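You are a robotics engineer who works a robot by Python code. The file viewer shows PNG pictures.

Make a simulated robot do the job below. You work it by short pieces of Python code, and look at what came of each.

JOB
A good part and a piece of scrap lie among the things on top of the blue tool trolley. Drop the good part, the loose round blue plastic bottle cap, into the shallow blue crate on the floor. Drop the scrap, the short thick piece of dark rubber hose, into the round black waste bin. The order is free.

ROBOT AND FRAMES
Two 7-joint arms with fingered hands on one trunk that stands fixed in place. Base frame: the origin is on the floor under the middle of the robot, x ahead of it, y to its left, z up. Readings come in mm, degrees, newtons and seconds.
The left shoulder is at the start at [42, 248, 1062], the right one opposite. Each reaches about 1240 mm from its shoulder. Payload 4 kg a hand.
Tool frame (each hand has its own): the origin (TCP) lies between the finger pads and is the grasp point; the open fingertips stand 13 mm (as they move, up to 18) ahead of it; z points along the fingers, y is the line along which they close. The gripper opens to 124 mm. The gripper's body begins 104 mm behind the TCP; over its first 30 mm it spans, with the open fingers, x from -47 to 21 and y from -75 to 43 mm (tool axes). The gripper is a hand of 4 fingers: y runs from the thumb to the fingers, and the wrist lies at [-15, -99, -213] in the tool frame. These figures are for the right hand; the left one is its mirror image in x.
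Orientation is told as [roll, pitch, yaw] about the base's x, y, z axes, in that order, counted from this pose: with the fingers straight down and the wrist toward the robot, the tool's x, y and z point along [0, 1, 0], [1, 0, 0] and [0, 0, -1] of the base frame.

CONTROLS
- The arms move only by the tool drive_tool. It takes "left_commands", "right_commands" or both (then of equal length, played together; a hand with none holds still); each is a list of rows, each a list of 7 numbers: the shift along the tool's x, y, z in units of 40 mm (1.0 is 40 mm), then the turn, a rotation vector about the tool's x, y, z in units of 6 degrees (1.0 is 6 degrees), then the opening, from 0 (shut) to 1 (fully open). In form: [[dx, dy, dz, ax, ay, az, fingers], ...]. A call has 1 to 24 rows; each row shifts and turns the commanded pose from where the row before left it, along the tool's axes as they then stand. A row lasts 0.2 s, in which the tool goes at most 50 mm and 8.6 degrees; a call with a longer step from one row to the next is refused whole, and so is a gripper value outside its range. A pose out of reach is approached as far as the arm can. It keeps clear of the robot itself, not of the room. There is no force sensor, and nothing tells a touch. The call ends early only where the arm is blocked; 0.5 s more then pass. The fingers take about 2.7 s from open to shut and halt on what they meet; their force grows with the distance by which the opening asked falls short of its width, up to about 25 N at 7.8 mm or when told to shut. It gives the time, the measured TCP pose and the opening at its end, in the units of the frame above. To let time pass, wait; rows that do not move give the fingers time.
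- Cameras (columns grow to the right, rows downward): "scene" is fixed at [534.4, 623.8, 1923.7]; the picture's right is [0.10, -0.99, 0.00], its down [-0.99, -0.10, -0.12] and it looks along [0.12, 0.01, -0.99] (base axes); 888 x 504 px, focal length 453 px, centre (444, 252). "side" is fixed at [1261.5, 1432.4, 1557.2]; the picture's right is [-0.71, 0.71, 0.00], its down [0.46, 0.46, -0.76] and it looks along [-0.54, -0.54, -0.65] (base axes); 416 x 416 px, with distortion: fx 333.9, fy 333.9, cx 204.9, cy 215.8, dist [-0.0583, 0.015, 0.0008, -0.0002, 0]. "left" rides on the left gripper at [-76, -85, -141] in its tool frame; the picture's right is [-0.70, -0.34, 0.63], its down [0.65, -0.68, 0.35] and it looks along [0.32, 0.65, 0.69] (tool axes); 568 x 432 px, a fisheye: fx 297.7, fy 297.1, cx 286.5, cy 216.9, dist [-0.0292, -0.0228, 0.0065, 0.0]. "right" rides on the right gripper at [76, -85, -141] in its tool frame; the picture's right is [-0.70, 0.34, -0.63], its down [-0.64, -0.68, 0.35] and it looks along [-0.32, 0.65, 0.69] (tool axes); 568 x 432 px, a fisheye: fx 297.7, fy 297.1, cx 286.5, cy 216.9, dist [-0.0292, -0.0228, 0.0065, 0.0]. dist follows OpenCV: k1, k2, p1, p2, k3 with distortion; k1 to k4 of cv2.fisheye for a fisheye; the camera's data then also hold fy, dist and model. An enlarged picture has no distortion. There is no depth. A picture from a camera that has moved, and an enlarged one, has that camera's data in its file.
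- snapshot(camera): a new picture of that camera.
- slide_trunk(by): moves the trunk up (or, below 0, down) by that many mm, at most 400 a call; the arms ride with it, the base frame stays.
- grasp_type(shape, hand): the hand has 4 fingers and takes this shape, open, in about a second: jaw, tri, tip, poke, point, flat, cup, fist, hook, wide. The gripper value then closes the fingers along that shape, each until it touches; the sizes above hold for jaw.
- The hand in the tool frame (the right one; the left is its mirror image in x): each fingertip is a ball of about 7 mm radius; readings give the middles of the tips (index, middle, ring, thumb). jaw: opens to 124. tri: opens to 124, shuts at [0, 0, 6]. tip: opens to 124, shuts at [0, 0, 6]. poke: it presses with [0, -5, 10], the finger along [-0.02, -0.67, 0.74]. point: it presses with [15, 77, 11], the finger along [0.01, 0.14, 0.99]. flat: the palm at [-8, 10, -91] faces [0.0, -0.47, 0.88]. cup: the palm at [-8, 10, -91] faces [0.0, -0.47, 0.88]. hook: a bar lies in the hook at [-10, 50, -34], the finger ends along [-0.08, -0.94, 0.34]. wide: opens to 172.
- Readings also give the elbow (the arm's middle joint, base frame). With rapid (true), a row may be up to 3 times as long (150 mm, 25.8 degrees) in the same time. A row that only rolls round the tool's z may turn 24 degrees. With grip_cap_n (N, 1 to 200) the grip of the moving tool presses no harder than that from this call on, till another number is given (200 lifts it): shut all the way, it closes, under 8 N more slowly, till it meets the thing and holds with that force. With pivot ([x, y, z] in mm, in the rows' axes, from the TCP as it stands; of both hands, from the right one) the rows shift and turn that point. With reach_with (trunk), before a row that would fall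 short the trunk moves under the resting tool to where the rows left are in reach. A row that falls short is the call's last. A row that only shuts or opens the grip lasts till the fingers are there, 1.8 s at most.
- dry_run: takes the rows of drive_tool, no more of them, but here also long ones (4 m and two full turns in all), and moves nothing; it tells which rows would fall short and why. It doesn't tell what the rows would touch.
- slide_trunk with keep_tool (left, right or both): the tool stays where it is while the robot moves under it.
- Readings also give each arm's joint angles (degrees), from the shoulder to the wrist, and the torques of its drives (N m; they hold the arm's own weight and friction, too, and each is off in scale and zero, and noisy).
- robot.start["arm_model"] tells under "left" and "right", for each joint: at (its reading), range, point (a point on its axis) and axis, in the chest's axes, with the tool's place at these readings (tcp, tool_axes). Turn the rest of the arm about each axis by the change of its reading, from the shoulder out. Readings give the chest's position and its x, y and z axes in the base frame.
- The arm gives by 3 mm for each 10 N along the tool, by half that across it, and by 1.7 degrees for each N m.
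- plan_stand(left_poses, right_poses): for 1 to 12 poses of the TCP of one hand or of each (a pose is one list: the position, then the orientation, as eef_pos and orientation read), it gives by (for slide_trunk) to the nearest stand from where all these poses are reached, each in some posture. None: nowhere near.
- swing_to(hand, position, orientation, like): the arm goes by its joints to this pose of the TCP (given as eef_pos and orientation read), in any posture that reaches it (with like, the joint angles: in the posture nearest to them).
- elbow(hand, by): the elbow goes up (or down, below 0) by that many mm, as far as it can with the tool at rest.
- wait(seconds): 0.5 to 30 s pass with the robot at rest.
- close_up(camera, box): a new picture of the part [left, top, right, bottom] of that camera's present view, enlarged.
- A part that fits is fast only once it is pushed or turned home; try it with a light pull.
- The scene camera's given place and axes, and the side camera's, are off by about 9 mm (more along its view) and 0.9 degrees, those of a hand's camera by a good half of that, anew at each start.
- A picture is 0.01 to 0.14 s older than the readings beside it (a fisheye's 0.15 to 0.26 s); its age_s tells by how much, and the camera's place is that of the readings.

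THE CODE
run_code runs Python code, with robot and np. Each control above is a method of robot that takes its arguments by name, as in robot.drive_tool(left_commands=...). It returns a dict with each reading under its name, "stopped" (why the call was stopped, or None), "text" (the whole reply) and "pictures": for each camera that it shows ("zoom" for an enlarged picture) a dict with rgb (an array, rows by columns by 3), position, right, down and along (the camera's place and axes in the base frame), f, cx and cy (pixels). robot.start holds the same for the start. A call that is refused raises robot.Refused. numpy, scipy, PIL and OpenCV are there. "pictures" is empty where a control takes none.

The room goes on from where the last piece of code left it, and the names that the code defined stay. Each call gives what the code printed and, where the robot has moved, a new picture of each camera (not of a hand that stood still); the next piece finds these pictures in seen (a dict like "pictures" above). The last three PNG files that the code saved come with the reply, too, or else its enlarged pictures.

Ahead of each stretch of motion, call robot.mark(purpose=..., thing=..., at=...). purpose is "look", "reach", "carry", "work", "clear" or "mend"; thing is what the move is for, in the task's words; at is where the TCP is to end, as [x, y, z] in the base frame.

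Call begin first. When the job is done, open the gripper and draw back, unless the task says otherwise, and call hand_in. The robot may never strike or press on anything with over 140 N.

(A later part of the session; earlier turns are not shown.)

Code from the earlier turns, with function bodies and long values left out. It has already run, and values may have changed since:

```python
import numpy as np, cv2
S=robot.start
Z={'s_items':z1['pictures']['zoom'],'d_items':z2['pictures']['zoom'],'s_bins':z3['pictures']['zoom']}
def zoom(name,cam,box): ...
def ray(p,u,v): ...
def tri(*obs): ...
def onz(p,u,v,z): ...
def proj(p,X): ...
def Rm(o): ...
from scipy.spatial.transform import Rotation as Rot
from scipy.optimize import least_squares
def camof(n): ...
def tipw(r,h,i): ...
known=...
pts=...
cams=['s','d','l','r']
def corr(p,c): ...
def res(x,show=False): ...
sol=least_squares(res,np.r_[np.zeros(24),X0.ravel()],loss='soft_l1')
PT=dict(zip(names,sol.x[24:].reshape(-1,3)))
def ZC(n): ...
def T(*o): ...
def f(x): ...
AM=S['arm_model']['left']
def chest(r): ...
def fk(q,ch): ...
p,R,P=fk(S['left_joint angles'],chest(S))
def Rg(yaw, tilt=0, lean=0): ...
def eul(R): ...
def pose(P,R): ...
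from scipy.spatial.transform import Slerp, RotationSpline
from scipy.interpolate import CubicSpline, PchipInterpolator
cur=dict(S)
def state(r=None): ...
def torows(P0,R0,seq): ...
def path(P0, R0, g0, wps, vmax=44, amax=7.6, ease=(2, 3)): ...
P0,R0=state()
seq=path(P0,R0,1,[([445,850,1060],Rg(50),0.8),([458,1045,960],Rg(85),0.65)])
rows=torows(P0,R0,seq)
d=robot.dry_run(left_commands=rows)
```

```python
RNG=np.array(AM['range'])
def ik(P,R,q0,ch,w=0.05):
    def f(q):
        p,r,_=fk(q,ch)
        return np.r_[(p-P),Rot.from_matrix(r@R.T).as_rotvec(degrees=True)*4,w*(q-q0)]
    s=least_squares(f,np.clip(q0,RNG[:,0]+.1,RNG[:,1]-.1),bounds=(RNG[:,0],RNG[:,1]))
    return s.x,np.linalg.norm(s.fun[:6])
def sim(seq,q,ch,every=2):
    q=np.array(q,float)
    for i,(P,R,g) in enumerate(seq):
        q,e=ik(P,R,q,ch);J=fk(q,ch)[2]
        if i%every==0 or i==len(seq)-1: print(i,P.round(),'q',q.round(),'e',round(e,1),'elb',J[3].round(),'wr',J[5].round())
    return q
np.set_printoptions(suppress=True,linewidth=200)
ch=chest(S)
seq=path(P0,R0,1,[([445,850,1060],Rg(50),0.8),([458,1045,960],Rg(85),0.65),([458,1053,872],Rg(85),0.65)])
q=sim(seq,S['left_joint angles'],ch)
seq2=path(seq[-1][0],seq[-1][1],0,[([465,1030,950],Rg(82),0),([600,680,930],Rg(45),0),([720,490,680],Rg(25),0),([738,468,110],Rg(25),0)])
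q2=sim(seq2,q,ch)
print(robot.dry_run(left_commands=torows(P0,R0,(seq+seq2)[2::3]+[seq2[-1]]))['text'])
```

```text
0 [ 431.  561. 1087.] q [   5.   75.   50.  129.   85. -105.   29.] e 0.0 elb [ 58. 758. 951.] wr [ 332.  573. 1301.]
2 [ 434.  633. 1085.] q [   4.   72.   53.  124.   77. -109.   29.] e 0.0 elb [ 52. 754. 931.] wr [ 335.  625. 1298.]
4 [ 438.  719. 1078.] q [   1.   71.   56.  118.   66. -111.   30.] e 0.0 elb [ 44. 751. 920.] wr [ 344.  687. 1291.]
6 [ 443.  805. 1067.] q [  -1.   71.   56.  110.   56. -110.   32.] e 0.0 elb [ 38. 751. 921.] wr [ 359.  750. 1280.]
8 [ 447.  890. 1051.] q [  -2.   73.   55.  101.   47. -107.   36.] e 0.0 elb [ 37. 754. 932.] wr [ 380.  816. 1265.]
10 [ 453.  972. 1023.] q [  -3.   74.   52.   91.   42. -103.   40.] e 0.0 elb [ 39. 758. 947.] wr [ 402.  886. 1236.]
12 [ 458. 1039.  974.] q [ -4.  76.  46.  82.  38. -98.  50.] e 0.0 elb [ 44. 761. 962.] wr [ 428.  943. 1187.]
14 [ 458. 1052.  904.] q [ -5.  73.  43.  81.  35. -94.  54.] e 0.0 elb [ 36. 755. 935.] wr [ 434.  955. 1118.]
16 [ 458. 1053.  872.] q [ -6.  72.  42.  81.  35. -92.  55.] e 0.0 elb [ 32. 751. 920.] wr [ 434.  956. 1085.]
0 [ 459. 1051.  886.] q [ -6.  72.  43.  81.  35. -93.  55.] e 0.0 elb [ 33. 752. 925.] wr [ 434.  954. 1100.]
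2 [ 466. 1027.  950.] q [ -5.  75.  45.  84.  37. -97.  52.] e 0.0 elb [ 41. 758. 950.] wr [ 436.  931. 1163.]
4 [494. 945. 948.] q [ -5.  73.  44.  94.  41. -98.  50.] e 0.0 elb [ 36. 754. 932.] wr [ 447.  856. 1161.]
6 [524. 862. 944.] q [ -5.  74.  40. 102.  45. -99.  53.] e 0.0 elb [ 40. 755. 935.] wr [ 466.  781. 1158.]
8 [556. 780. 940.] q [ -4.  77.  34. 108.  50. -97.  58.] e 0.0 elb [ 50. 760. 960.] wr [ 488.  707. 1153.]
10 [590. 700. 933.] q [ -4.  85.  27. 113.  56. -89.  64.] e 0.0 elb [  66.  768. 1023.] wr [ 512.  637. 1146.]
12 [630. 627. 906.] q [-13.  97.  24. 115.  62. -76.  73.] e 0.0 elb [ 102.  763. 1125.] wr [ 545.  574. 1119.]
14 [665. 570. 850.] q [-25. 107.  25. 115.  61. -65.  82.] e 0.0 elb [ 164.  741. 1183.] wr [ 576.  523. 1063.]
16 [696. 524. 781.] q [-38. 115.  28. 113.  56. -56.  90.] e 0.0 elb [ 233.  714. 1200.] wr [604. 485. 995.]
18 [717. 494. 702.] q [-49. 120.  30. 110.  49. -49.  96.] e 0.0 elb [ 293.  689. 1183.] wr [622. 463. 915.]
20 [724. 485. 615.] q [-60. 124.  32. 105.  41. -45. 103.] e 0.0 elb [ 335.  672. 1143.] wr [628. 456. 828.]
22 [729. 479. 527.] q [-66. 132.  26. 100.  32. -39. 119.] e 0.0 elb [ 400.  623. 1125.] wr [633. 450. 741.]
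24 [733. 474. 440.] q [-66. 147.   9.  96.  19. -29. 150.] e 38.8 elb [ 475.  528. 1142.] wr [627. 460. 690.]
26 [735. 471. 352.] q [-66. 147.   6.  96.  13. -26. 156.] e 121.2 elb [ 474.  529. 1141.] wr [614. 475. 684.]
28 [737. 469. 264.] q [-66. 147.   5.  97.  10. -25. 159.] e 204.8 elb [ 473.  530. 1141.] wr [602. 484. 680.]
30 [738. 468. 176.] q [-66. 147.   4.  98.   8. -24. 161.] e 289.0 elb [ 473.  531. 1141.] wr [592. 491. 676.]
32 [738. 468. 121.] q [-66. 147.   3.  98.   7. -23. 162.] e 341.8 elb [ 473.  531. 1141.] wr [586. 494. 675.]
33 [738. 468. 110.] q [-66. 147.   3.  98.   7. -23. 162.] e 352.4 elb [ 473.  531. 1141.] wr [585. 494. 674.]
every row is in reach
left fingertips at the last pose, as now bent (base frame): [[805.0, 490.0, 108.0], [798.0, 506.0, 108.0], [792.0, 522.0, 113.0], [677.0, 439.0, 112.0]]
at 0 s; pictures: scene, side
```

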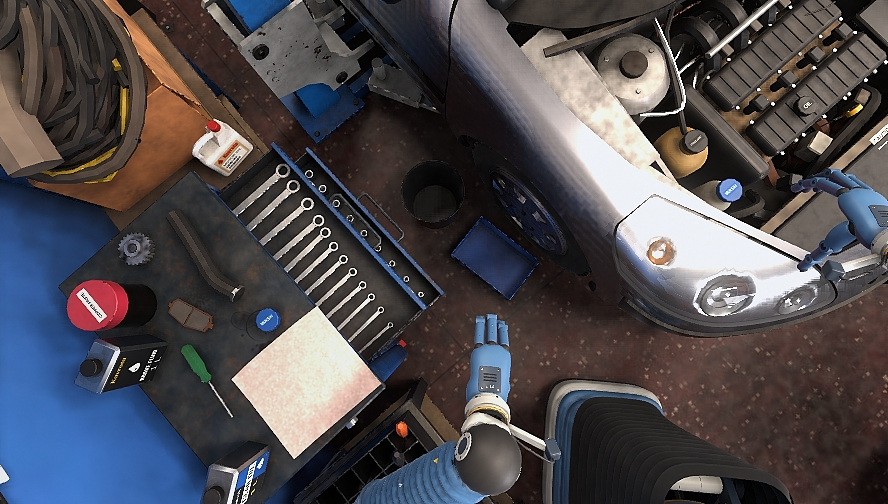

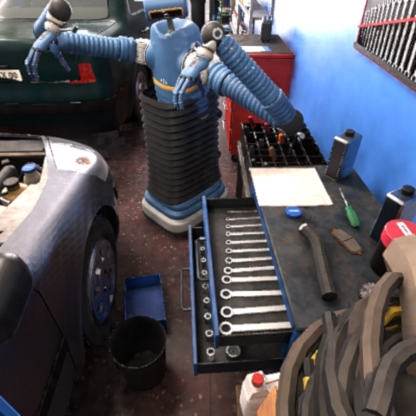

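```python
def upd(r):
    global cur
    cur.update({k:v for k,v in r.items() if k!='pictures'})
    print('stopped',r['stopped'],'t',r.get('time_s'))
    for k in('left_eef_pos','left_orientation','left_opening','left_fingertips','left_joint angles','left_joint torques','left_elbow','chest position','right_eef_pos'): print(' ',k,r.get(k))
    return r
def go(wps,g0,**kw):
    P0,R0=state();pk={k:kw.pop(k) for k in list(kw) if k in('vmax','amax','ease')}
    rows=torows(P0,R0,path(P0,R0,g0,wps,**pk))
    assert len(rows)<=24,len(rows)
    d=robot.dry_run(left_commands=rows)['text']
    assert d.startswith('every row'),d
    return upd(robot.drive_tool(left_commands=rows,**kw))
robot.mark(purpose='reach',thing='blue plastic bottle cap',at=[458,1053,872])
upd(robot.grasp_type(shape='tri',hand='left'))
r=go([([445,850,1055],Rg(52),0.8),([458,1050,940],Rg(85),0.64)],1.0)
```

```text
stopped None t 0.9
  left_eef_pos [431.3, 546.5, 1087.3]
  left_orientation [-0.1, 0.1, 0.0]
  left_opening 124.0
  left_fingertips [[-9.2, 69.8, 4.6], [9.4, 69.0, 4.5], [24.3, -11.7, -65.4], [-0.2, -68.9, 1.2]]
  left_joint angles [6.0, 75.9, 50.1, 130.3, 87.6, -104.0, 29.9]
  left_joint torques [10.91, 37.56, 10.49, -3.87, -0.34, 0.59, -0.31]
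  left_elbow [56.5, 758.8, 958.6]
  chest position [6.5, 4.7, 1065.6]
  right_eef_pos [715.5, 33.1, 1146.5]
stopped None t 5.2
  left_eef_pos [455.4, 1049.7, 940.2]
  left_orientation [-0.1, 0.1, 84.9]
  left_opening 81.7
  left_fingertips [[-7.7, 46.5, 4.8], [8.4, 47.1, 4.2], [23.8, -10.9, -67.0], [-0.6, -48.2, 4.1]]
  left_joint angles [-3.9, 74.5, 45.5, 81.6, 35.0, -97.6, 52.5]
  left_joint torques [12.25, 50.78, 13.78, 5.06, -0.42, 0.46, -0.44]
  left_elbow [42.2, 756.2, 945.3]
  chest position [6.1, 3.8, 1065.7]
  right_eef_pos [714.3, 34.1, 1146.4]
at 5 s; pictures: scene, left, side
```

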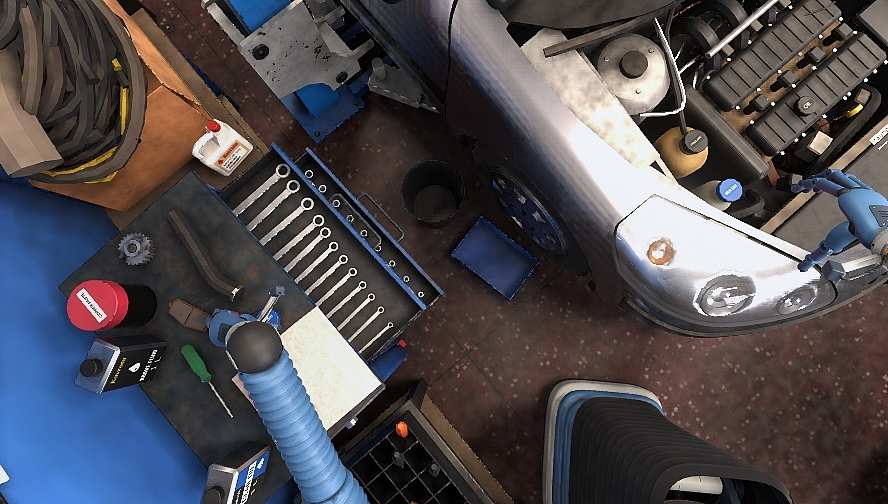

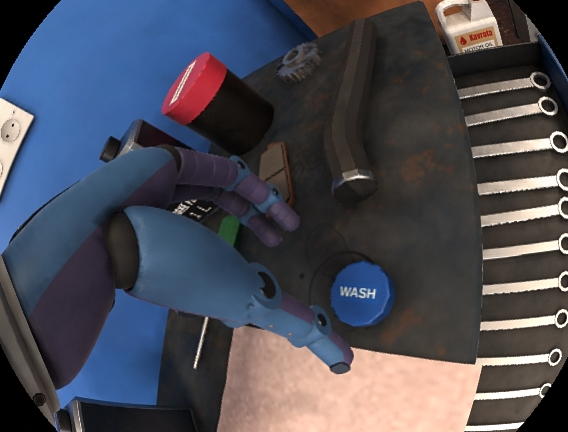

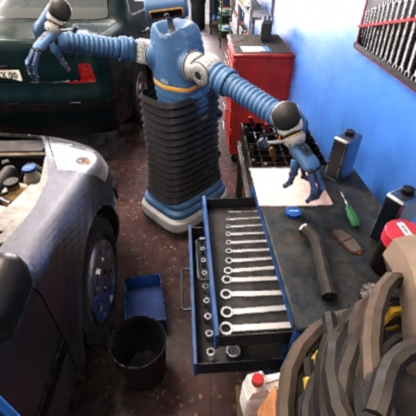

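```python
r1=dict(cur)
Z['m']=seen['left']
zoom('m_cap','left',[300,230,420,350])
zoom('m_hose','left',[270,5,480,215])
zoom('d_h2','side',[265,155,345,235])
print({k:v for k,v in Z['m'].items() if k!='rgb'})
for k in('cap','K1','sd','pad'): print(k,proj(Z['m'],PT[k]).round(1),proj(Z['m_cap'],PT[k]).round(1))
for i in range(4): print(tipw(cur,'left',i).round(1),proj(ZC('d_h2'),tipw(cur,'left',i)).round(1),proj(Z['m'],tipw(cur,'left',i)).round(1))
```

```text
{'position': array([ 526.4,  960.3, 1082.4]), 'right': array([ 0.6648, -0.399 , -0.6315]), 'down': array([-0.7021, -0.6224, -0.346 ]), 'along': array([-0.255 ,  0.6734, -0.6939]), 'f': 297.7, 'cx': 286.5, 'cy': 216.9, 'fy': 297.1, 'dist': array([-0.0292, -0.0228,  0.0065,  0.    ]), 'model': 'fisheye', 'age_s': 0.179}
cap [353.3 297. ] [221.7 278.2]
K1 [475.2 370.1] [962.  773.6]
sd [193.6 370.1] [-476.  648.]
pad [270.3 180.9] [-116.4 -193.9]
[ 467.2 1095.3  935.3] [219. 240.] [286.  228.9]
[ 451.2 1097.4  935.9] [236.3 229.2] [269.6 242.1]
[ 430.6 1041.1 1007.2] [196.2  79.6] [185.1 306.8]
[ 451.7 1001.6  936.2] [102.4 164.6] [334.1 357.2]
at 5 s; pictures: 042_zoom.png, 043_zoom.png, 044_zoom.png
```

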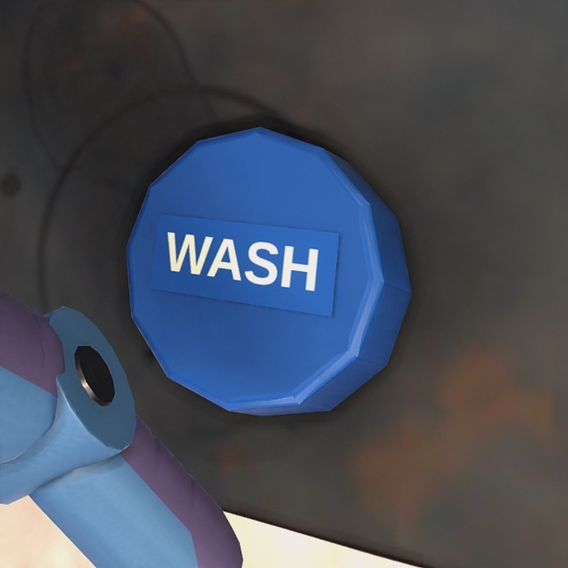

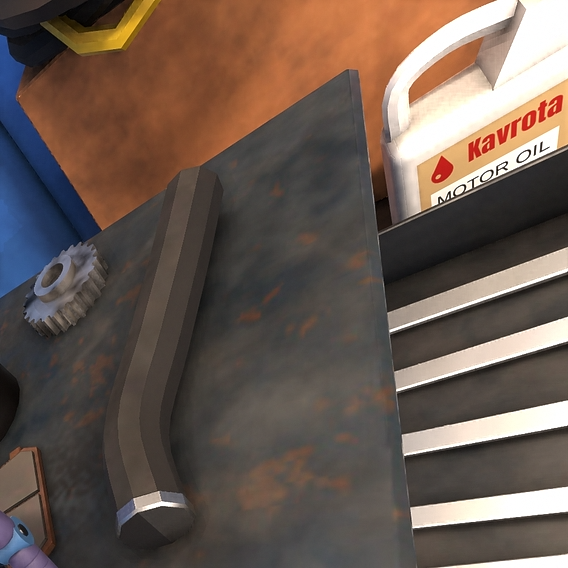

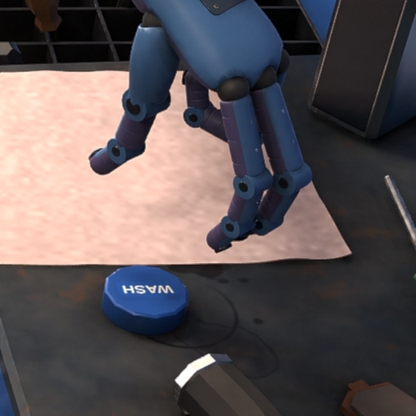

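```python
RT={'l':Rm(S['left_orientation']),'m':Rm(r1['left_orientation'])}
def cc(C,c):
    if c in RT:
        M=RT[c]@RT['l'].T;return np.r_[M@C['l'][:3],M@C['l'][3:]]
    return C[c]
known+= [(tipw(r1,'left',0),[('d_h2',218,239),('m',288,221)]),(tipw(r1,'left',3),[('d_h2',101,162),('m',340,355)]),(tipw(r1,'left',1),[('m',271,236)])]
pts['cap']+=[('m_cap',252,267),('d_h2',145,289)]
pts['K1']+=[('m',476,363)]; pts['sd']+=[('m',196,367)]
pts['K2']+=[('d_h2',352,255)]
pts['gear']=[('s_items',170,162),('l_items',143,290),('m_hose',52,278)]
pts['clamp']=[('s_items',470,293),('l_items',289,283),('m_hose',155,526)]
names=list(pts)
def res(x,show=False):
    C={c:x[6*i:6*i+6] for i,c in enumerate(cams)};X=x[24:].reshape(-1,3);r=[]
    for c in cams:
        s=(6,0.55) if c in 'sd' else (3.5,0.35)
        r+=list(C[c][:3]/s[0])+list(C[c][3:]/s[1])
    for P,obs,s,nm in [(P,o,1.2,'tip') for P,o in known]+[(X[i],pts[k],0.7,k) for i,k in enumerate(names)]:
        for n,u,v in obs:
            p=corr(Z[n],cc(C,camof(n)));e=(proj(p,P)-[u,v])/p['f']*np.linalg.norm(P-p['position'])
            r+=list(e/np.hypot(s,np.linalg.norm(P-p['position'])*0.0012))
            if show and (n[0]=='m' or nm in('cap','tip')): print(nm,n,e.round(1))
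    return np.array(r)
X0=np.array([tri(*[(Z[n],u,v) for n,u,v in pts[k]])[0] for k in names])
sol=least_squares(res,np.r_[sol.x[:24],X0.ravel()],loss='soft_l1');res(sol.x,True)
CC={c:sol.x[6*i:6*i+6] for i,c in enumerate(cams)}
for c in cams: print(c,CC[c].round(2))
PT=dict(zip(names,sol.x[24:].reshape(-1,3)))
for k in names: print(k,PT[k].round(1))
def ZC(n): return corr(Z[n],cc(CC,camof(n)))
zc=PT['cap'][2]
print([onz(ZC('m_cap'),u,v,zc-1) for u,v in [(127,258),(383,280),(260,128),(301,402),(168,376),(326,150)]])
print('bottom',[onz(ZC('m_cap'),u,v,z) for u,v in [(411,292),(385,367)] for z in (850,853)])
for u,v in [(167,185),(222,190),(133,330),(193,345),(105,425),(168,425)]: print((u,v),onz(ZC('m_hose'),u,v,871))
```

```text
tip s_rhand [0.5 2. ]
tip d_rhand [-0.2  0.7]
tip r [-2.  -0.3]
tip s_rhand [ 0.6 -0.4]
tip d_rhand [-1.   0.8]
tip r [0.7 0.1]
tip d_lhand [-0.4  0.1]
tip l [ 2.  -0.5]
tip d_lhand [ 0.5 -0.6]
tip l [ 1.3 -0.1]
tip l [ 2.3 -1.5]
tip d_h2 [ 0.4 -2. ]
tip m [-0.6  1.4]
tip d_h2 [ 0.8 -0.7]
tip m [-1.4  0.1]
tip m [-0.6  0.6]
cap s_items [0.9 0.1]
cap d_items [-0.1 -2.1]
cap l_items [ 1.4 -0.5]
cap m_cap [-2.  -0.6]
cap d_h2 [-0.1 -0.1]
K1 m [3.9 0.6]
sd m [-0.6  0.4]
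gear m_hose [-0.5 -0.2]
clamp m_hose [0.2 0.4]
s [-7.76  5.62  6.43  0.79  0.18 -0.99]
d [ 1.58  7.44  1.84 -0.24  0.03 -0.32]
l [ 1.    5.9  -4.98 -0.3  -0.09 -0.01]
r [-2.95 -5.55  0.73 -1.    0.18 -0.17]
cap [ 459.8 1052.6  865.4]
K1 [501.4 945.7 849.7]
K2 [ 316.7 1123.7  851.5]
K3 [152.9 956.6 850.2]
K4 [337.3 774.2 851.2]
sd [ 236.  1105.1  862.3]
A [903.4 531.2 100.4]
B [738.9 283.6  94.6]
C [575.9 395.4  93.5]
D [740.8 643.6  94.1]
wash [900.2 -88.7 737.7]
pad [ 453.9 1241.2  855.6]
gear [ 599.4 1395.4  871.1]
clamp [ 513.4 1127.5  866. ]
[array([ 440.1, 1069.8,  864.4]), array([ 479. , 1034.1,  864.4]), array([ 478.8, 1071.5,  864.4]), array([ 453.7, 1026.9,  864.4]), array([ 434.3, 1045.8,  864.4]), array([ 486.1, 1059.1,  864.4])]
bottom [array([ 478.9, 1034.1,  850. ]), array([ 479.5, 1033.2,  853. ]), array([ 466.4, 1026.9,  850. ]), array([ 467.1, 1026. ,  853. ])]
(167, 185) [ 693.1 1342.1  871. ]
(222, 190) [ 695. 1282.  871.]
(133, 330) [ 593.7 1254.7  871. ]
(193, 345) [ 602.1 1199.4  871. ]
(105, 425) [ 536.  1210.1  871. ]
(168, 425) [ 558.1 1168.9  871. ]
at 5 s; pictures: none, as the robot has not moved
```

```python
robot.mark(purpose='reach',thing='blue plastic bottle cap',at=[460,1053,865])
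r=go([([460,1053,900],Rg(85),0.62),([460,1053,865.5],Rg(85),0.58)],0.64,vmax=28,ease=(1,2))
zoom('tmp','side',[265,175,335,245])
for i in range(4): print(tipw(cur,'left',i).round(1))
```

```text
stopped None t 6.5
  left_eef_pos [463.0, 1053.1, 868.6]
  left_orientation [-0.1, 0.1, 84.9]
  left_opening 71.3
  left_fingertips [[-9.2, 43.0, 5.0], [8.7, 42.3, 4.8], [23.8, -10.9, -67.0], [0.2, -43.8, 5.8]]
  left_joint angles [-4.2, 70.8, 42.1, 81.5, 33.1, -93.0, 54.3]
  left_joint torques [12.55, 49.47, 13.69, 4.82, -0.44, 0.34, -0.29]
  left_elbow [35.4, 744.5, 915.1]
  chest position [6.4, 4.0, 1065.6]
  right_eef_pos [714.1, 33.6, 1146.8]
[ 476.  1095.1  863.5]
[ 458.1 1096.   863.7]
[ 438.2 1044.5  935.6]
[ 458.9 1009.5  862.9]
at 7 s; pictures: scene, left, side, 047_zoom.png
```

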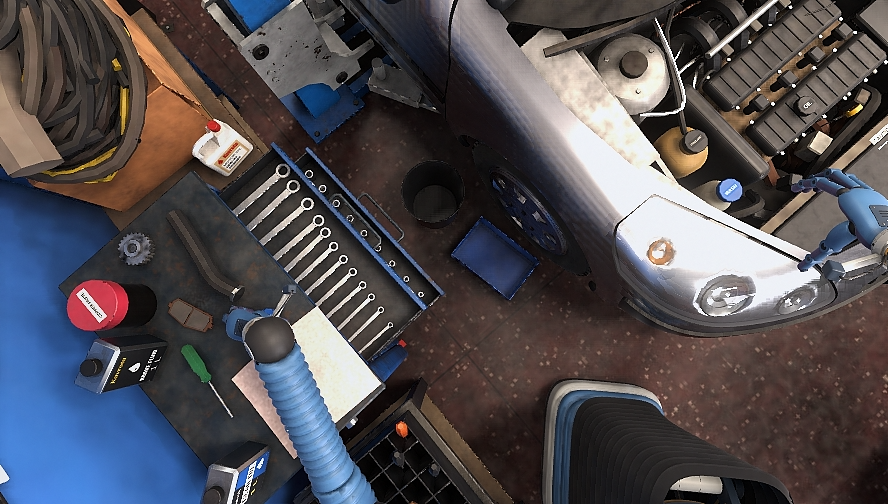

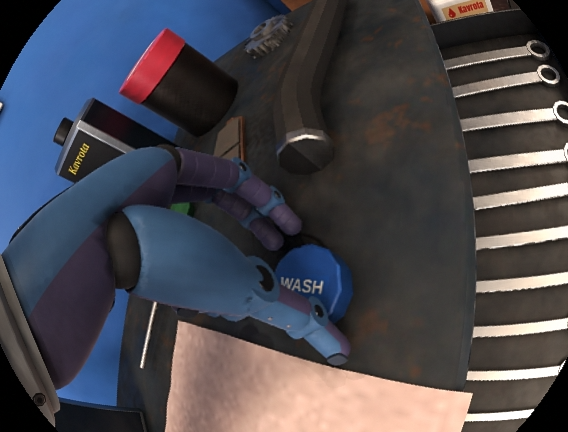

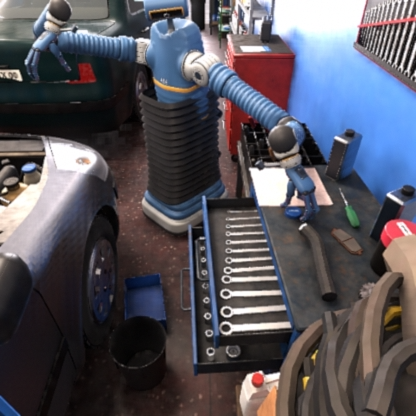

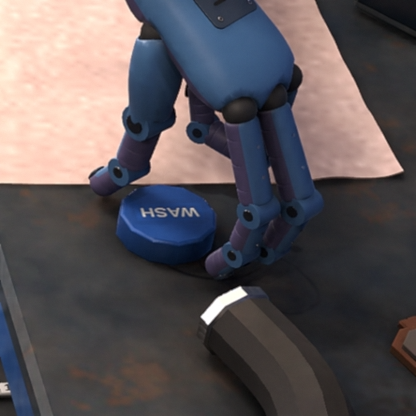

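```python
zoom('d_elb','side',[205,50,335,180])
zoom('tmp2','left',[240,180,400,380])
zoom('s_elb','scene',[280,380,480,504])
Jp=fk(cur['left_joint angles'],chest(cur));print(Jp[0],np.round(Jp[2]))
for k in('d_elb',): print([proj(ZC(k),p).round() for p in Jp[2]])
RT['n']=Rm(cur['left_orientation']);Z['n']=seen['left']
print(proj(ZC('n'),PT['cap']),proj(corr(Z['tmp2'],cc(CC,'n')),PT['cap']))
```

```text
[ 457.81952501 1050.16626211  874.50706417] [[  41.  163. 1061.]
 [  41.  248. 1061.]
 [  30.  396. 1011.]
 [  35.  747.  910.]
 [ 157.  835.  957.]
 [ 433.  952. 1087.]
 [ 436.  985. 1044.]]
[array([-30.,  53.]), array([ 8., 65.]), array([ 82., 118.]), array([265., 252.]), array([276., 270.]), array([243., 278.]), array([262., 331.])]
[303.54568686 283.3138011 ] [224.52370569 256.40276553]
at 7 s; pictures: 049_zoom.png, 050_zoom.png, 051_zoom.png
```

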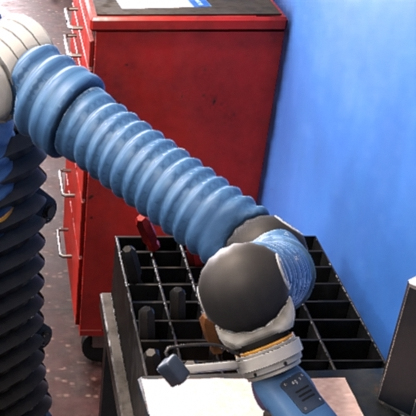

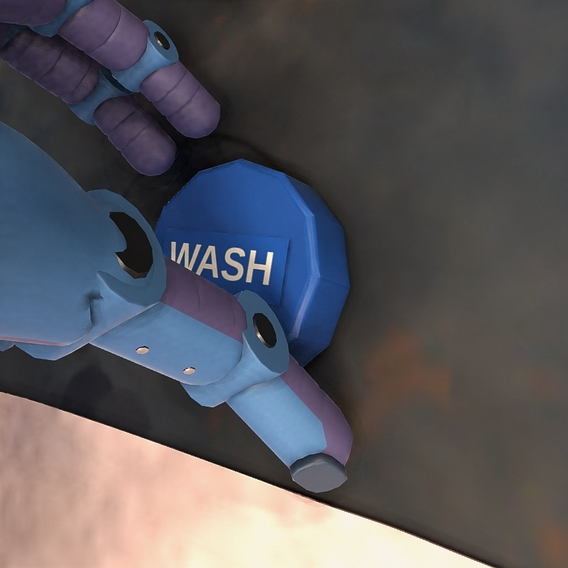

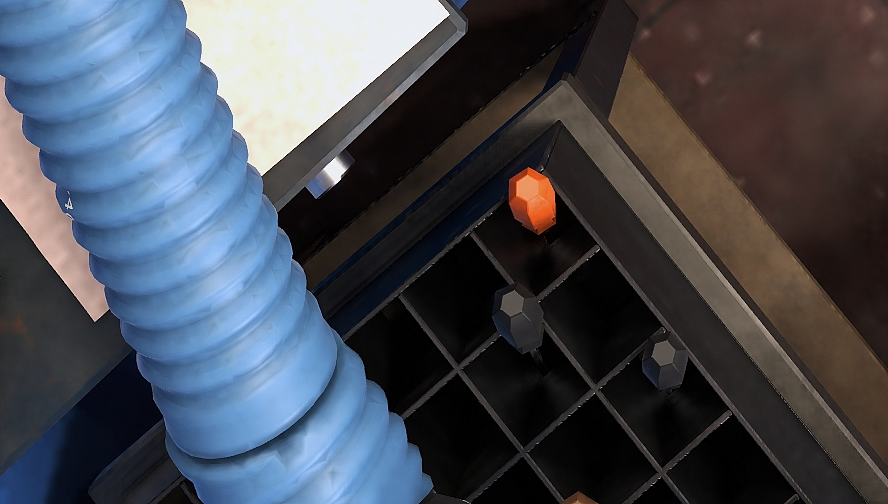

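```python
for a in [(664,352),(515,302),(530,189)]:
    for b in [(146,310),(152,353),(178,290),(128,250)]:
        print(a,b,T(('s_elb',*a),('d_elb',*b)))
R0=state()[1]
d=R0.T@np.array([-1.0,0,-3.0])/40
r=upd(robot.drive_tool(left_commands=[[float(d[0]),float(d[1]),float(d[2]),0,0,0,0.52],[0,0,0,0,0,0,0.0]],grip_cap_n=15))
zoom('tmp','side',[265,175,335,245]);zoom('tmp2','left',[240,180,400,380])
for i in range(4): print(tipw(cur,'left',i).round(1))
```

```text
(664, 352) (146, 310) (array([155.1, 637.8, 825.3]), [1.9, 1.9])
(664, 352) (152, 353) (array([127.8, 637.9, 742.2]), [1.2, 1.2])
(664, 352) (178, 290) (array([148.4, 655.8, 856.7]), [26.3, 26.3])
(664, 352) (128, 250) (array([194.8, 633.3, 931.5]), [3.6, 3.6])
(515, 302) (146, 310) (array([209.1, 704.3, 877.7]), [21.6, 21.6])
(515, 302) (152, 353) (array([187.5, 709.1, 804.1]), [23.9, 23.9])
(515, 302) (178, 290) (array([199.3, 718.8, 902.8]), [1.8, 1.8])
(515, 302) (128, 250) (array([241.9, 694.1, 973.6]), [24.6, 24.6])
(530, 189) (146, 310) (array([257.6, 715.1, 894.9]), [0.8, 0.8])
(530, 189) (152, 353) (array([240. , 720.3, 824.9]), [1.7, 1.7])
(530, 189) (178, 290) (array([249.1, 729.6, 921.4]), [21.4, 21.4])
(530, 189) (128, 250) (array([284.8, 704.1, 985.9]), [5.6, 5.6])
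stopped None t 8.4
  left_eef_pos [461.6, 1053.4, 866.9]
  left_orientation [-0.1, 0.2, 84.9]
  left_opening 50.8
  left_fingertips [[-8.8, 32.1, 4.4], [9.1, 34.6, 5.6], [24.0, -8.8, -74.1], [0.4, -32.7, 6.4]]
  left_joint angles [-5.2, 70.9, 42.4, 81.5, 33.5, -92.6, 54.8]
  left_joint torques [10.81, 48.93, 13.46, 6.29, -0.28, 0.23, -0.38]
  left_elbow [34.6, 744.5, 913.0]
  chest position [6.5, 4.8, 1067.1]
  right_eef_pos [714.1, 33.7, 1146.7]
[ 473.2 1084.6  862.4]
[ 455.6 1088.7  861.2]
[ 436.8 1047.   941. ]
[ 458.3 1020.8  860.6]
at 8 s; pictures: scene, left, side, 053_zoom.png, 054_zoom.png
```

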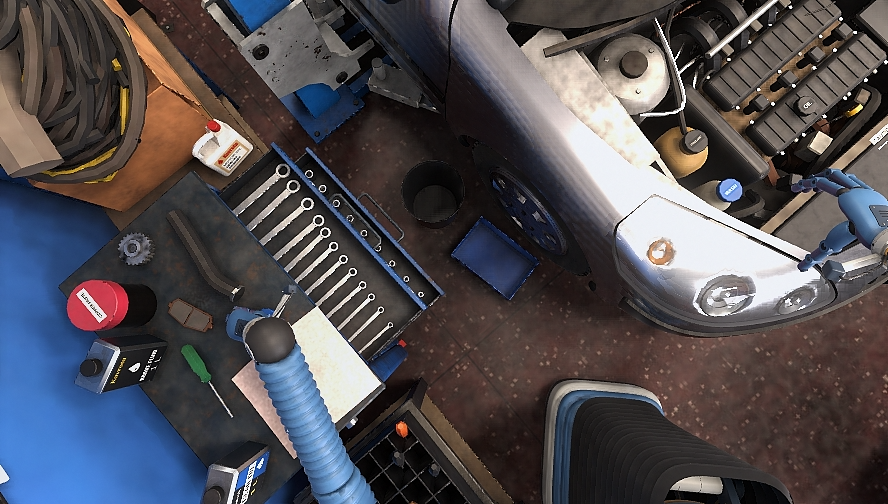

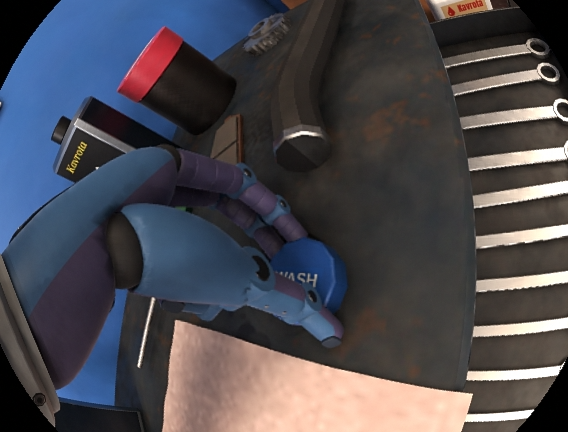

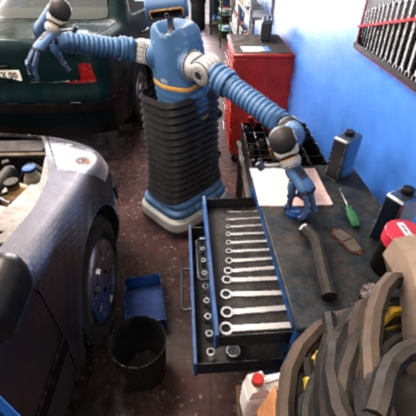

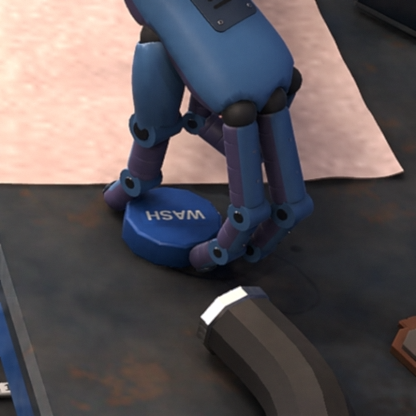

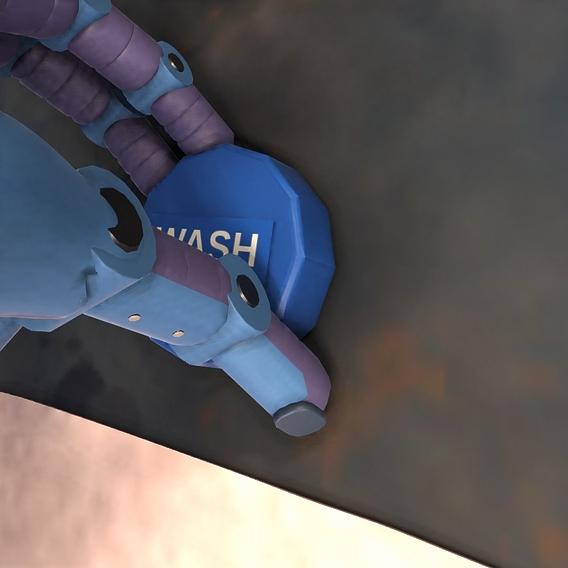

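```python
def boxd(p,poly,ztop,zbot=0):
    d=-cv2.pointPolygonTest(np.array(poly,np.float32),(float(p[0]),float(p[1])),True)
    dz=max(p[2]-ztop,zbot-p[2])
    return np.hypot(max(d,0),max(dz,0))+min(max(d,dz),0)
OB={'trolley':([(331,764),(805,1290),(494,1576),(20,1050)],852),
'updrawer':([(518,690),(935,1145),(800,1270),(385,815)],735),
'lowdrawer':([(563,648),(975,1108),(800,1270),(385,815)],590),
'handle':([(735,785),(850,912),(820,940),(705,812)],590,570),
'box':([(290,705),(20,400),(-280,680),(0,980)],835),
'can':([(100,990),(200,1060),(160,1110),(70,1040)],1040),
'brake':([(330,1240),(410,1320),(370,1370),(290,1290)],1040),
'copper':([(466+58*np.cos(a),1367+58*np.sin(a)) for a in np.arange(8)*np.pi/4],997),
'car':([(520,-100),(600,140),(700,270),(900,450),(1200,830),(1700,1500),(2500,0),(900,-600)],830)}
def clear(q,ch):
    p,R,J=fk(q,ch);best={}
    segs=[(J[1],J[3],68),(J[3],J[5],58),(J[5],p+R@np.array([10,0,-90]),50),(J[5],p+R@np.array([-76,-85,-141]),25)]
    for a,b,rad in segs:
        for s in np.linspace(0,1,9):
            for k,o in OB.items(): best[k]=min(best.get(k,1e9),boxd(a+(b-a)*s,*o)-rad)
    k=min(best,key=best.get);return k,round(best[k])
def sim(seq,q,ch,every=2):
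    q=np.array(q,float)
    for i,(P,R,g) in enumerate(seq):
        q,e=ik(P,R,q,ch);J=fk(q,ch)[2]
        if i%every==0 or i==len(seq)-1: print(i,P.round(),'q',q.round(),'e',round(e,1),'elb',J[3].round(),'wr',J[5].round(),clear(q,ch))
    return q
ch=chest(cur);P0,R0=state();q0=cur['left_joint angles']
print(clear(np.array(q0),ch))
for wps in ([([480,1050,960],Rg(83),0),([720,860,1020],Rg(60),0),([800,600,860],Rg(35),0),([745,480,560],Rg(25),0),([738,468,110],Rg(25),0)],
 [([480,1050,960],Rg(83),0),([700,830,1000],Rg(60,0,15),0),([770,580,800],Rg(40,0,20),0),([745,480,500],Rg(35,0,10),0),([738,468,110],Rg(35),0)]):
    print();q=sim(path(P0,R0,0,wps),q0,ch)
```

```text
('box', 10)

0 [ 463. 1053.  881.] q [ -5.  72.  41.  80.  35. -93.  55.] e 0.0 elb [ 37. 752. 924.] wr [ 438.  957. 1095.] ('box', 21)
2 [ 476. 1051.  951.] q [ -3.  78.  41.  79.  39. -95.  53.] e 0.0 elb [ 52. 762. 972.] wr [ 449.  954. 1165.] ('box', 69)
4 [ 540. 1018.  991.] q [ -5.  88.  33.  77.  51. -89.  56.] e 0.0 elb [  71.  770. 1055.] wr [ 501.  926. 1204.] ('can', 146)
6 [ 609.  970. 1007.] q [-13.  98.  31.  76.  63. -81.  60.] e 0.0 elb [ 104.  762. 1133.] wr [ 562.  882. 1220.] ('can', 178)
8 [ 674.  915. 1017.] q [-21. 106.  32.  75.  71. -76.  62.] e 0.0 elb [ 148.  745. 1185.] wr [ 619.  831. 1230.] ('box', 193)
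10 [ 726.  848. 1019.] q [-26. 111.  34.  77.  75. -72.  63.] e 0.0 elb [ 183.  728. 1213.] wr [ 662.  771. 1233.] ('box', 198)
12 [758. 773. 994.] q [-29. 113.  35.  82.  76. -69.  65.] e 0.0 elb [ 204.  719. 1221.] wr [ 685.  704. 1207.] ('box', 200)
14 [781. 702. 952.] q [-33. 116.  35.  87.  75. -64.  69.] e 0.0 elb [ 228.  709. 1224.] wr [ 701.  641. 1165.] ('box', 201)
16 [796. 636. 899.] q [-38. 118.  36.  92.  73. -59.  72.] e 0.0 elb [ 255.  697. 1222.] wr [ 710.  585. 1112.] ('box', 202)
18 [798. 581. 834.] q [-43. 120.  36.  96.  68. -54.  77.] e 0.0 elb [ 280.  689. 1211.] wr [ 708.  538. 1047.] ('car', 145)
20 [783. 539. 761.] q [-49. 121.  35. 100.  60. -51.  86.] e 0.0 elb [ 302.  683. 1191.] wr [691. 500. 974.] ('car', 86)
22 [764. 506. 684.] q [-56. 123.  36. 102.  51. -48.  94.] e 0.0 elb [ 324.  676. 1163.] wr [670. 472. 897.] ('car', 53)
24 [749. 485. 602.] q [-65. 125.  37. 101.  42. -46. 102.] e 0.0 elb [ 350.  665. 1124.] wr [653. 454. 816.] ('car', 52)
26 [744. 478. 517.] q [-66. 137.  22.  97.  32. -36. 124.] e 0.0 elb [ 426.  594. 1133.] wr [648. 449. 730.] ('car', 52)
28 [742. 474. 432.] q [-66. 147.   9.  95.  19. -28. 150.] e 50.7 elb [ 475.  528. 1144.] wr [632. 463. 693.] ('car', 72)
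30 [740. 471. 346.] q [-66. 147.   6.  96.  13. -26. 156.] e 129.8 elb [ 474.  529. 1143.] wr [615. 476. 686.] ('car', 93)
32 [739. 469. 260.] q [-66. 147.   5.  97.  10. -24. 159.] e 210.6 elb [ 473.  530. 1143.] wr [602. 485. 681.] ('car', 108)
34 [738. 468. 174.] q [-66. 147.   3.  98.   8. -24. 161.] e 292.4 elb [ 473.  531. 1143.] wr [591. 491. 678.] ('lowdrawer', 114)
36 [738. 468. 121.] q [-66. 147.   3.  98.   7. -23. 162.] e 343.9 elb [ 473.  531. 1143.] wr [586. 494. 676.] ('lowdrawer', 108)
37 [738. 468. 110.] q [-66. 147.   3.  98.   7. -23. 163.] e 354.2 elb [ 473.  531. 1143.] wr [585. 495. 676.] ('lowdrawer', 107)

0 [ 463. 1053.  881.] q [ -5.  72.  41.  80.  35. -93.  55.] e 0.0 elb [ 37. 752. 924.] wr [ 438.  957. 1095.] ('box', 21)
2 [ 476. 1051.  953.] q [ -3.  78.  41.  79.  39. -95.  53.] e 0.0 elb [ 52. 763. 973.] wr [ 449.  954. 1166.] ('box', 70)
4 [ 541. 1008.  982.] q [ -3.  83.  34.  82.  44. -89.  57.] e 0.0 elb [  63.  768. 1018.] wr [ 495.  899. 1186.] ('box', 115)
6 [605. 950. 993.] q [ -7.  91.  29.  86.  49. -83.  65.] e 0.0 elb [  80.  769. 1081.] wr [ 545.  834. 1189.] ('can', 158)
8 [664. 885. 998.] q [-14.  99.  28.  89.  53. -77.  72.] e 0.0 elb [ 110.  760. 1141.] wr [ 589.  765. 1187.] ('box', 183)
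10 [708. 811. 998.] q [-19. 105.  28.  95.  52. -73.  78.] e 0.0 elb [ 138.  748. 1178.] wr [ 616.  689. 1177.] ('box', 192)
12 [736. 736. 963.] q [-24. 108.  29. 100.  50. -70.  86.] e 0.0 elb [ 166.  738. 1195.] wr [ 629.  620. 1139.] ('box', 195)
14 [755. 670. 909.] q [-31. 112.  29. 104.  46. -67.  94.] e 0.0 elb [ 201.  725. 1204.] wr [ 637.  561. 1081.] ('box', 197)
16 [767. 612. 845.] q [-39. 116.  30. 107.  39. -65. 103.] e 0.0 elb [ 242.  710. 1203.] wr [ 638.  510. 1014.] ('car', 152)
18 [769. 564. 772.] q [-47. 119.  31. 108.  33. -63. 111.] e 0.0 elb [ 285.  693. 1188.] wr [634. 472. 942.] ('car', 88)
20 [762. 527. 693.] q [-56. 123.  32. 108.  30. -62. 118.] e 0.0 elb [ 327.  673. 1164.] wr [632. 444. 870.] ('car', 57)
22 [753. 499. 610.] q [-65. 127.  34. 105.  27. -60. 124.] e 0.0 elb [ 366.  652. 1128.] wr [628. 424. 795.] ('car', 45)
24 [746. 482. 525.] q [-66. 141.  19. 100.  26. -51. 143.] e 0.0 elb [ 450.  565. 1138.] wr [626. 415. 716.] ('car', 39)
26 [743. 477. 438.] q [-66. 147.  10.  98.  22. -39. 155.] e 57.0 elb [ 475.  527. 1144.] wr [619. 443. 692.] ('car', 62)
28 [741. 473. 351.] q [-66. 147.   7.  97.  20. -32. 158.] e 132.7 elb [ 474.  529. 1143.] wr [610. 464. 686.] ('car', 83)
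30 [739. 470. 263.] q [-66. 147.   5.  98.  18. -28. 160.] e 211.9 elb [ 474.  530. 1143.] wr [601. 477. 682.] ('car', 99)
32 [738. 468. 176.] q [-66. 147.   4.  98.  17. -25. 162.] e 293.3 elb [ 473.  530. 1143.] wr [592. 486. 678.] ('car', 112)
34 [738. 468. 121.] q [-66. 147.   3.  98.  17. -24. 163.] e 344.9 elb [ 473.  531. 1143.] wr [587. 491. 677.] ('lowdrawer', 106)
35 [738. 468. 110.] q [-66. 147.   3.  98.  16. -24. 163.] e 355.3 elb [ 473.  531. 1143.] wr [586. 491. 677.] ('lowdrawer', 105)
at 8 s; pictures: none, as the robot has not moved
```

```python
def manifold(P,R,ch,q1s,seed):
    out=[]
    for q1 in q1s:
        def f(x):
            p,r,_=fk(np.r_[q1,x],ch);return np.r_[p-P,Rot.from_matrix(r@R.T).as_rotvec(degrees=True)*4]
        s=least_squares(f,np.clip(seed,RNG[1:,0]+.1,RNG[1:,1]-.1),bounds=(RNG[1:,0],RNG[1:,1]))
        if np.linalg.norm(s.fun)<1: out.append(np.r_[q1,s.x])
    return out
def tcpclear(p): 
    d={k:boxd(p,*o) for k,o in OB.items()};k=min(d,key=d.get);return k,round(d[k]-35)
def jlin(qa,qb,ch,show=False):
    m=[];mt=[];dev=0;pa=fk(qa,ch)[0];pb=fk(qb,ch)[0];u=(pb-pa)/np.linalg.norm(pb-pa)
    for s in np.linspace(0,1,11):
        q=qa+(qb-qa)*s;p,R,J=fk(q,ch);m.append(clear(q,ch));mt.append(tcpclear(p));dev=max(dev,np.linalg.norm(np.cross(p-pa,u)))
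        if show: print(round(s,1),p.round(),eul(R).round(),J[3].round(),m[-1],mt[-1])
    return min(m,key=lambda a:a[1]),min(mt,key=lambda a:a[1]),round(dev)
ql=np.array(q0,float)
for z in (900,930,960): ql,_=ik(np.array([465,1050,z]),Rg(85),ql,ch)
print(ql.round())
for P in ([725,490,800],[725,490,650]):
  for q in manifold(np.array(P,float),Rg(25),ch,[20,40,55,70,85,100],[55,-40,100,40,-70,50]):
    print(P,q.round(),fk(q,ch)[2][3].round(),clear(q,ch),jlin(ql,q,ch))
```

```text
[ -3.  77.  43.  79.  37. -97.  54.]
[725, 490, 800] [ 40.  52. -17. 111.  35. -94.  47.] [242. 653. 801.] ('box', -70) (('box', -97), ('trolley', 4), 83)
[725, 490, 800] [ 55.  66. -42. 111.  45. -84.  60.] [230. 714. 920.] ('box', 17) (('box', 7), ('trolley', 26), 73)
[725, 490, 800] [ 70.  70. -61. 111.  49. -78.  65.] [229. 728. 979.] ('box', 76) (('box', 38), ('trolley', 38), 82)
[725, 490, 800] [ 85.  72. -79. 111.  51. -74.  69.] [ 231.  733. 1023.] ('car', 117) (('box', 48), ('trolley', 47), 92)
[725, 490, 800] [100.  72. -97. 111.  53. -70.  72.] [ 235.  734. 1062.] ('car', 117) (('box', 51), ('trolley', 48), 102)
[725, 490, 650] [ 40.  61. -38. 107.  34. -75.  61.] [207. 693. 845.] ('box', -58) (('box', -58), ('trolley', -7), 83)
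[725, 490, 650] [ 55.  67. -59. 107.  38. -69.  69.] [223. 715. 915.] ('box', 12) (('box', 5), ('trolley', 5), 89)
[725, 490, 650] [ 70.  69. -78. 107.  40. -65.  75.] [237. 722. 964.] ('box', 59) (('box', 28), ('trolley', 15), 98)
[725, 490, 650] [ 85.  69. -96. 107.  41. -61.  79.] [ 251.  723. 1007.] ('car', 74) (('box', 36), ('trolley', 26), 109)
[725, 490, 650] [ 100.   68. -115.  107.   43.  -57.   85.] [ 268.  719. 1052.] ('car', 74) (('box', 37), ('trolley', 29), 120)
at 8 s; pictures: none, as the robot has not moved
```

```python
ql=np.array(q0,float)
for z in (900,930,960,990): ql,_=ik(np.array([470,1045,z]),Rg(83),ql,ch)
print(ql.round())
Ph=np.array([720,485,720.]);Rh=Rg(28)
for qh in manifold(Ph,Rh,ch,[85,100],[70,-80,108,45,-70,70]):
    print(qh.round());print(jlin(ql,qh,ch,True))
    sq=path(Ph,Rh,0,[([738,468,90],Rg(30),0)])
    qe=sim(sq,qh,ch)
    print('back')
    sim(path(sq[-1][0],sq[-1][1],0,[([725,490,600],Rg(35),0),([680,700,940],Rg(70,10),0),([570,1130,990],Rg(120,40),0)]),qe,ch)
```

```text
8) ('updrawer', 122)
0.7 [738. 645. 789.] [-1. -3. 44.] [191. 740. 969.] ('box', 66) ('updrawer', 165)
0.8 [742. 584. 766.] [-1. -2. 38.] [210. 736. 981.] ('box', 78) ('car', 170)
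0.9 [736. 530. 743.] [-1. -1. 33.] [226. 732. 996.] ('box', 93) ('car', 134)
1.0 [720. 485. 720.] [-0.  0. 28.] [ 240.  729. 1015.] ('car', 73) ('car', 111)
(('box', 53), ('trolley', 51), 99)
0 [720. 485. 706.] q [ 84.  71. -89. 110.  44. -69.  79.] e 0.0 elb [ 242.  727. 1011.] wr [626. 451. 919.] ('car', 69)
2 [722. 483. 633.] q [ 80.  68. -91. 107.  39. -64.  83.] e 0.0 elb [255. 719. 987.] wr [628. 449. 846.] ('car', 64)
4 [725. 480. 546.] q [ 74.  65. -93. 101.  33. -59.  88.] e 0.0 elb [273. 703. 954.] wr [631. 446. 759.] ('box', 46)
6 [727. 478. 459.] q [ 69.  60. -95.  94.  28. -55.  92.] e 0.0 elb [292. 682. 915.] wr [633. 443. 673.] ('box', 14)
8 [730. 476. 372.] q [ 64.  55. -96.  85.  23. -50.  97.] e 0.0 elb [310. 652. 870.] wr [636. 440. 586.] ('box', -7)
10 [732. 473. 286.] q [ 59.  48. -96.  74.  19. -44. 100.] e 0.0 elb [326. 613. 820.] wr [639. 438. 499.] ('box', 20)
12 [735. 471. 199.] q [ 54.  40. -96.  60.  16. -37. 103.] e 0.0 elb [339. 558. 765.] wr [641. 435. 412.] ('car', 45)
14 [737. 469. 123.] q [ 50.  31. -96.  41.  14. -28. 105.] e 0.0 elb [348. 484. 712.] wr [644. 432. 336.] ('car', 42)
16 [738. 468.  90.] q [ 49.  24. -96.  29.  15. -22. 104.] e 0.0 elb [352. 431. 685.] wr [645. 431. 303.] ('car', 40)
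back
0 [738. 468. 105.] q [ 49.  28. -96.  35.  15. -25. 105.] e 0.0 elb [350. 457. 698.] wr [645. 431. 318.] ('car', 40)
2 [738. 469. 177.] q [ 53.  38. -95.  55.  16. -36. 104.] e 0.0 elb [343. 538. 750.] wr [645. 431. 391.] ('car', 39)
4 [736. 470. 265.] q [ 58.  46. -95.  70.  19. -44. 102.] e 0.0 elb [331. 597. 804.] wr [644. 431. 478.] ('box', 35)
6 [734. 474. 352.] q [ 62.  52. -95.  82.  22. -51.  99.] e 0.0 elb [317. 639. 854.] wr [643. 433. 565.] ('box', -1)
8 [732. 478. 439.] q [ 67.  58. -93.  92.  27. -57.  96.] e 0.0 elb [300. 671. 899.] wr [641. 436. 653.] ('box', 2)
10 [728. 484. 526.] q [ 72.  63. -92.  99.  32. -62.  92.] e 0.0 elb [281. 695. 938.] wr [638. 441. 740.] ('box', 35)
12 [724. 492. 613.] q [ 76.  67. -89. 105.  37. -68.  90.] e 0.0 elb [262. 713. 972.] wr [635. 446. 826.] ('car', 57)
14 [719. 514. 698.] q [ 81.  71. -86. 109.  42. -75.  92.] e 0.0 elb [ 239.  728. 1001.] wr [629. 461. 909.] ('car', 72)
16 [711. 549. 777.] q [ 85.  74. -83. 110.  47. -81.  92.] e 0.0 elb [ 212.  740. 1025.] wr [622. 491. 987.] ('box', 122)
18 [702. 595. 851.] q [ 89.  78. -79. 109.  51. -85.  91.] e 0.0 elb [ 186.  750. 1045.] wr [ 614.  531. 1060.] ('box', 142)
20 [690. 654. 914.] q [ 93.  81. -76. 106.  54. -89.  90.] e 0.0 elb [ 161.  757. 1058.] wr [ 605.  583. 1122.] ('box', 155)
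22 [673. 731. 948.] q [ 94.  84. -75. 103.  53. -90.  94.] e 0.0 elb [ 127.  764. 1065.] wr [ 586.  647. 1151.] ('box', 161)
24 [652. 814. 966.] q [ 94.  89. -75. 100.  50. -87. 101.] e 0.0 elb [  90.  768. 1068.] wr [ 560.  711. 1156.] ('can', 156)
26 [631. 898. 978.] q [ 94.  91. -75.  95.  47. -84. 106.] e 0.0 elb [  64.  770. 1070.] wr [ 538.  777. 1157.] ('can', 157)
28 [609. 982. 985.] q [ 94.  93. -75.  88.  45. -80. 111.] e 0.0 elb [  50.  770. 1071.] wr [ 518.  846. 1154.] ('can', 156)
30 [ 587. 1067.  989.] q [ 94.  93. -75.  80.  43. -76. 115.] e 0.0 elb [  50.  770. 1071.] wr [ 502.  916. 1149.] ('can', 142)
32 [ 573. 1119.  990.] q [ 94.  92. -76.  73.  42. -73. 117.] e 0.0 elb [  57.  770. 1070.] wr [ 493.  961. 1145.] ('can', 133)
33 [ 570. 1130.  990.] q [ 94.  92. -76.  72.  42. -72. 117.] e 0.0 elb [  59.  770. 1070.] wr [ 491.  970. 1144.] ('can', 131)
[ 100.   70. -107.  110.   47.  -66.   82.]
0.0 [ 470. 1045.  990.] [-0. -0. 83.] [ 54. 765. 986.] ('box', 83) ('trolley', 103)
0.1 [ 528. 1003.  953.] [-0. -1. 78.] [ 73. 762. 974.] ('box', 71) ('trolley', 66)
0.2 [585. 951. 918.] [-1. -2. 72.] [ 94. 759. 965.] ('box', 62) ('trolley', 57)
0.3 [638. 890. 887.] [-1. -2. 67.] [117. 755. 960.] ('box', 57) ('trolley', 113)
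0.4 [684. 823. 860.] [-2. -3. 60.] [141. 750. 960.] ('box', 57) ('updrawer', 94)
0.5 [720. 752. 835.] [-2. -3. 54.] [165. 746. 964.] ('box', 61) ('updrawer', 111)
0.6 [744. 682. 812.] [-2. -3. 48.] [189. 741. 973.] ('box', 70) ('updrawer', 153)
0.7 [756. 617. 789.] [-2. -3. 42.] [210. 737. 988.] ('box', 85) ('car', 182)
0.8 [755. 560. 766.] [-2. -3. 36.] [ 227.  733. 1007.] ('box', 104) ('car', 144)
0.9 [743. 515. 743.] [-1. -2. 32.] [ 241.  730. 1030.] ('car', 86) ('car', 119)
1.0 [720. 485. 720.] [-0. -0. 28.] [ 250.  727. 1057.] ('car', 73) ('car', 111)
(('box', 57), ('trolley', 57), 109)
0 [720. 485. 706.] q [  99.   70. -107.  110.   46.  -65.   83.] e 0.0 elb [ 254.  725. 1053.] wr [626. 451. 919.] ('car', 69)
2 [722. 483. 633.] q [  94.   67. -109.  107.   40.  -61.   88.] e 0.0 elb [ 272.  716. 1031.] wr [628. 449. 846.] ('car', 64)
4 [725. 480. 546.] q [  87.   63. -111.  101.   34.  -56.   94.] e 0.0 elb [297. 699. 998.] wr [631. 446. 759.] ('car', 60)
6 [727. 478. 459.] q [  81.   59. -111.   94.   29.  -51.  100.] e 0.0 elb [323. 675. 958.] wr [633. 443. 673.] ('car', 57)
8 [730. 476. 372.] q [  74.   53. -112.   85.   24.  -47.  105.] e 0.0 elb [345. 645. 910.] wr [636. 440. 586.] ('box', 42)
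10 [732. 473. 286.] q [  68.   47. -111.   74.   21.  -42.  110.] e 0.0 elb [361. 605. 855.] wr [639. 438. 499.] ('car', 49)
12 [735. 471. 199.] q [  61.   39. -110.   60.   18.  -35.  113.] e 0.0 elb [371. 550. 793.] wr [641. 435. 412.] ('car', 45)
14 [737. 469. 123.] q [  55.   30. -110.   41.   18.  -27.  114.] e 0.0 elb [372. 478. 731.] wr [644. 432. 336.] ('car', 42)
16 [738. 468.  90.] q [  52.   24. -110.   29.   20.  -21.  113.] e 0.0 elb [368. 427. 697.] wr [645. 431. 303.] ('car', 40)
back
0 [738. 468. 105.] q [  53.   27. -110.   35.   19.  -24.  114.] e 0.0 elb [370. 452. 713.] wr [645. 431. 318.] ('car', 40)
2 [738. 469. 177.] q [  59.   36. -110.   55.   18.  -34.  114.] e 0.0 elb [373. 530. 776.] wr [645. 431. 391.] ('car', 39)
4 [736. 470. 265.] q [  66.   45. -110.   70.   21.  -42.  111.] e 0.0 elb [366. 589. 838.] wr [644. 431. 478.] ('car', 40)
6 [734. 474. 352.] q [  72.   51. -110.   82.   24.  -48.  107.] e 0.0 elb [352. 632. 893.] wr [643. 433. 565.] ('car', 42)
8 [732. 478. 439.] q [  78.   57. -110.   92.   29.  -54.  103.] e 0.0 elb [331. 666. 941.] wr [641. 436. 653.] ('car', 46)
10 [728. 484. 526.] q [  84.   62. -108.   99.   34.  -59.   99.] e 0.0 elb [306. 691. 982.] wr [638. 441. 740.] ('car', 51)
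12 [724. 492. 613.] q [  90.   66. -106.  105.   39.  -65.   95.] e 0.0 elb [ 279.  711. 1015.] wr [635. 446. 826.] ('car', 57)
14 [719. 514. 698.] q [  95.   70. -103.  109.   44.  -72.   95.] e 0.0 elb [ 249.  727. 1040.] wr [629. 461. 909.] ('car', 72)
16 [711. 549. 777.] q [ 100.   74. -100.  110.   49.  -78.   95.] e 0.0 elb [ 217.  740. 1059.] wr [622. 491. 987.] ('car', 129)
18 [702. 595. 851.] q [104.  78. -97. 109.  53. -83.  93.] e 0.0 elb [ 186.  750. 1072.] wr [ 615.  531. 1060.] ('box', 164)
20 [690. 654. 914.] q [108.  81. -94. 106.  55. -87.  92.] e 0.0 elb [ 158.  757. 1079.] wr [ 605.  583. 1122.] ('box', 167)
22 [673. 731. 948.] q [110.  85. -92. 103.  54. -89.  95.] e 0.0 elb [ 125.  764. 1077.] wr [ 586.  647. 1151.] ('can', 163)
24 [652. 814. 966.] q [110.  89. -92. 100.  50. -87. 101.] e 0.0 elb [  89.  768. 1071.] wr [ 560.  711. 1156.] ('can', 156)
26 [631. 898. 978.] q [111.  91. -91.  95.  46. -84. 106.] e 0.0 elb [  65.  770. 1066.] wr [ 538.  777. 1157.] ('can', 156)
28 [609. 982. 985.] q [111.  93. -91.  88.  44. -81. 110.] e 0.0 elb [  52.  770. 1064.] wr [ 518.  846. 1154.] ('can', 155)
30 [ 587. 1067.  989.] q [111.  93. -91.  80.  42. -76. 114.] e 0.0 elb [  51.  770. 1063.] wr [ 502.  916. 1149.] ('can', 141)
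32 [ 573. 1119.  990.] q [111.  92. -92.  73.  41. -73. 116.] e 0.0 elb [  58.  770. 1065.] wr [ 493.  961. 1145.] ('can', 132)
33 [ 570. 1130.  990.] q [111.  92. -92.  72.  41. -73. 117.] e 0.0 elb [  60.  770. 1065.] wr [ 491.  970. 1144.] ('can', 130)
at 8 s; pictures: none, as the robot has not moved
```

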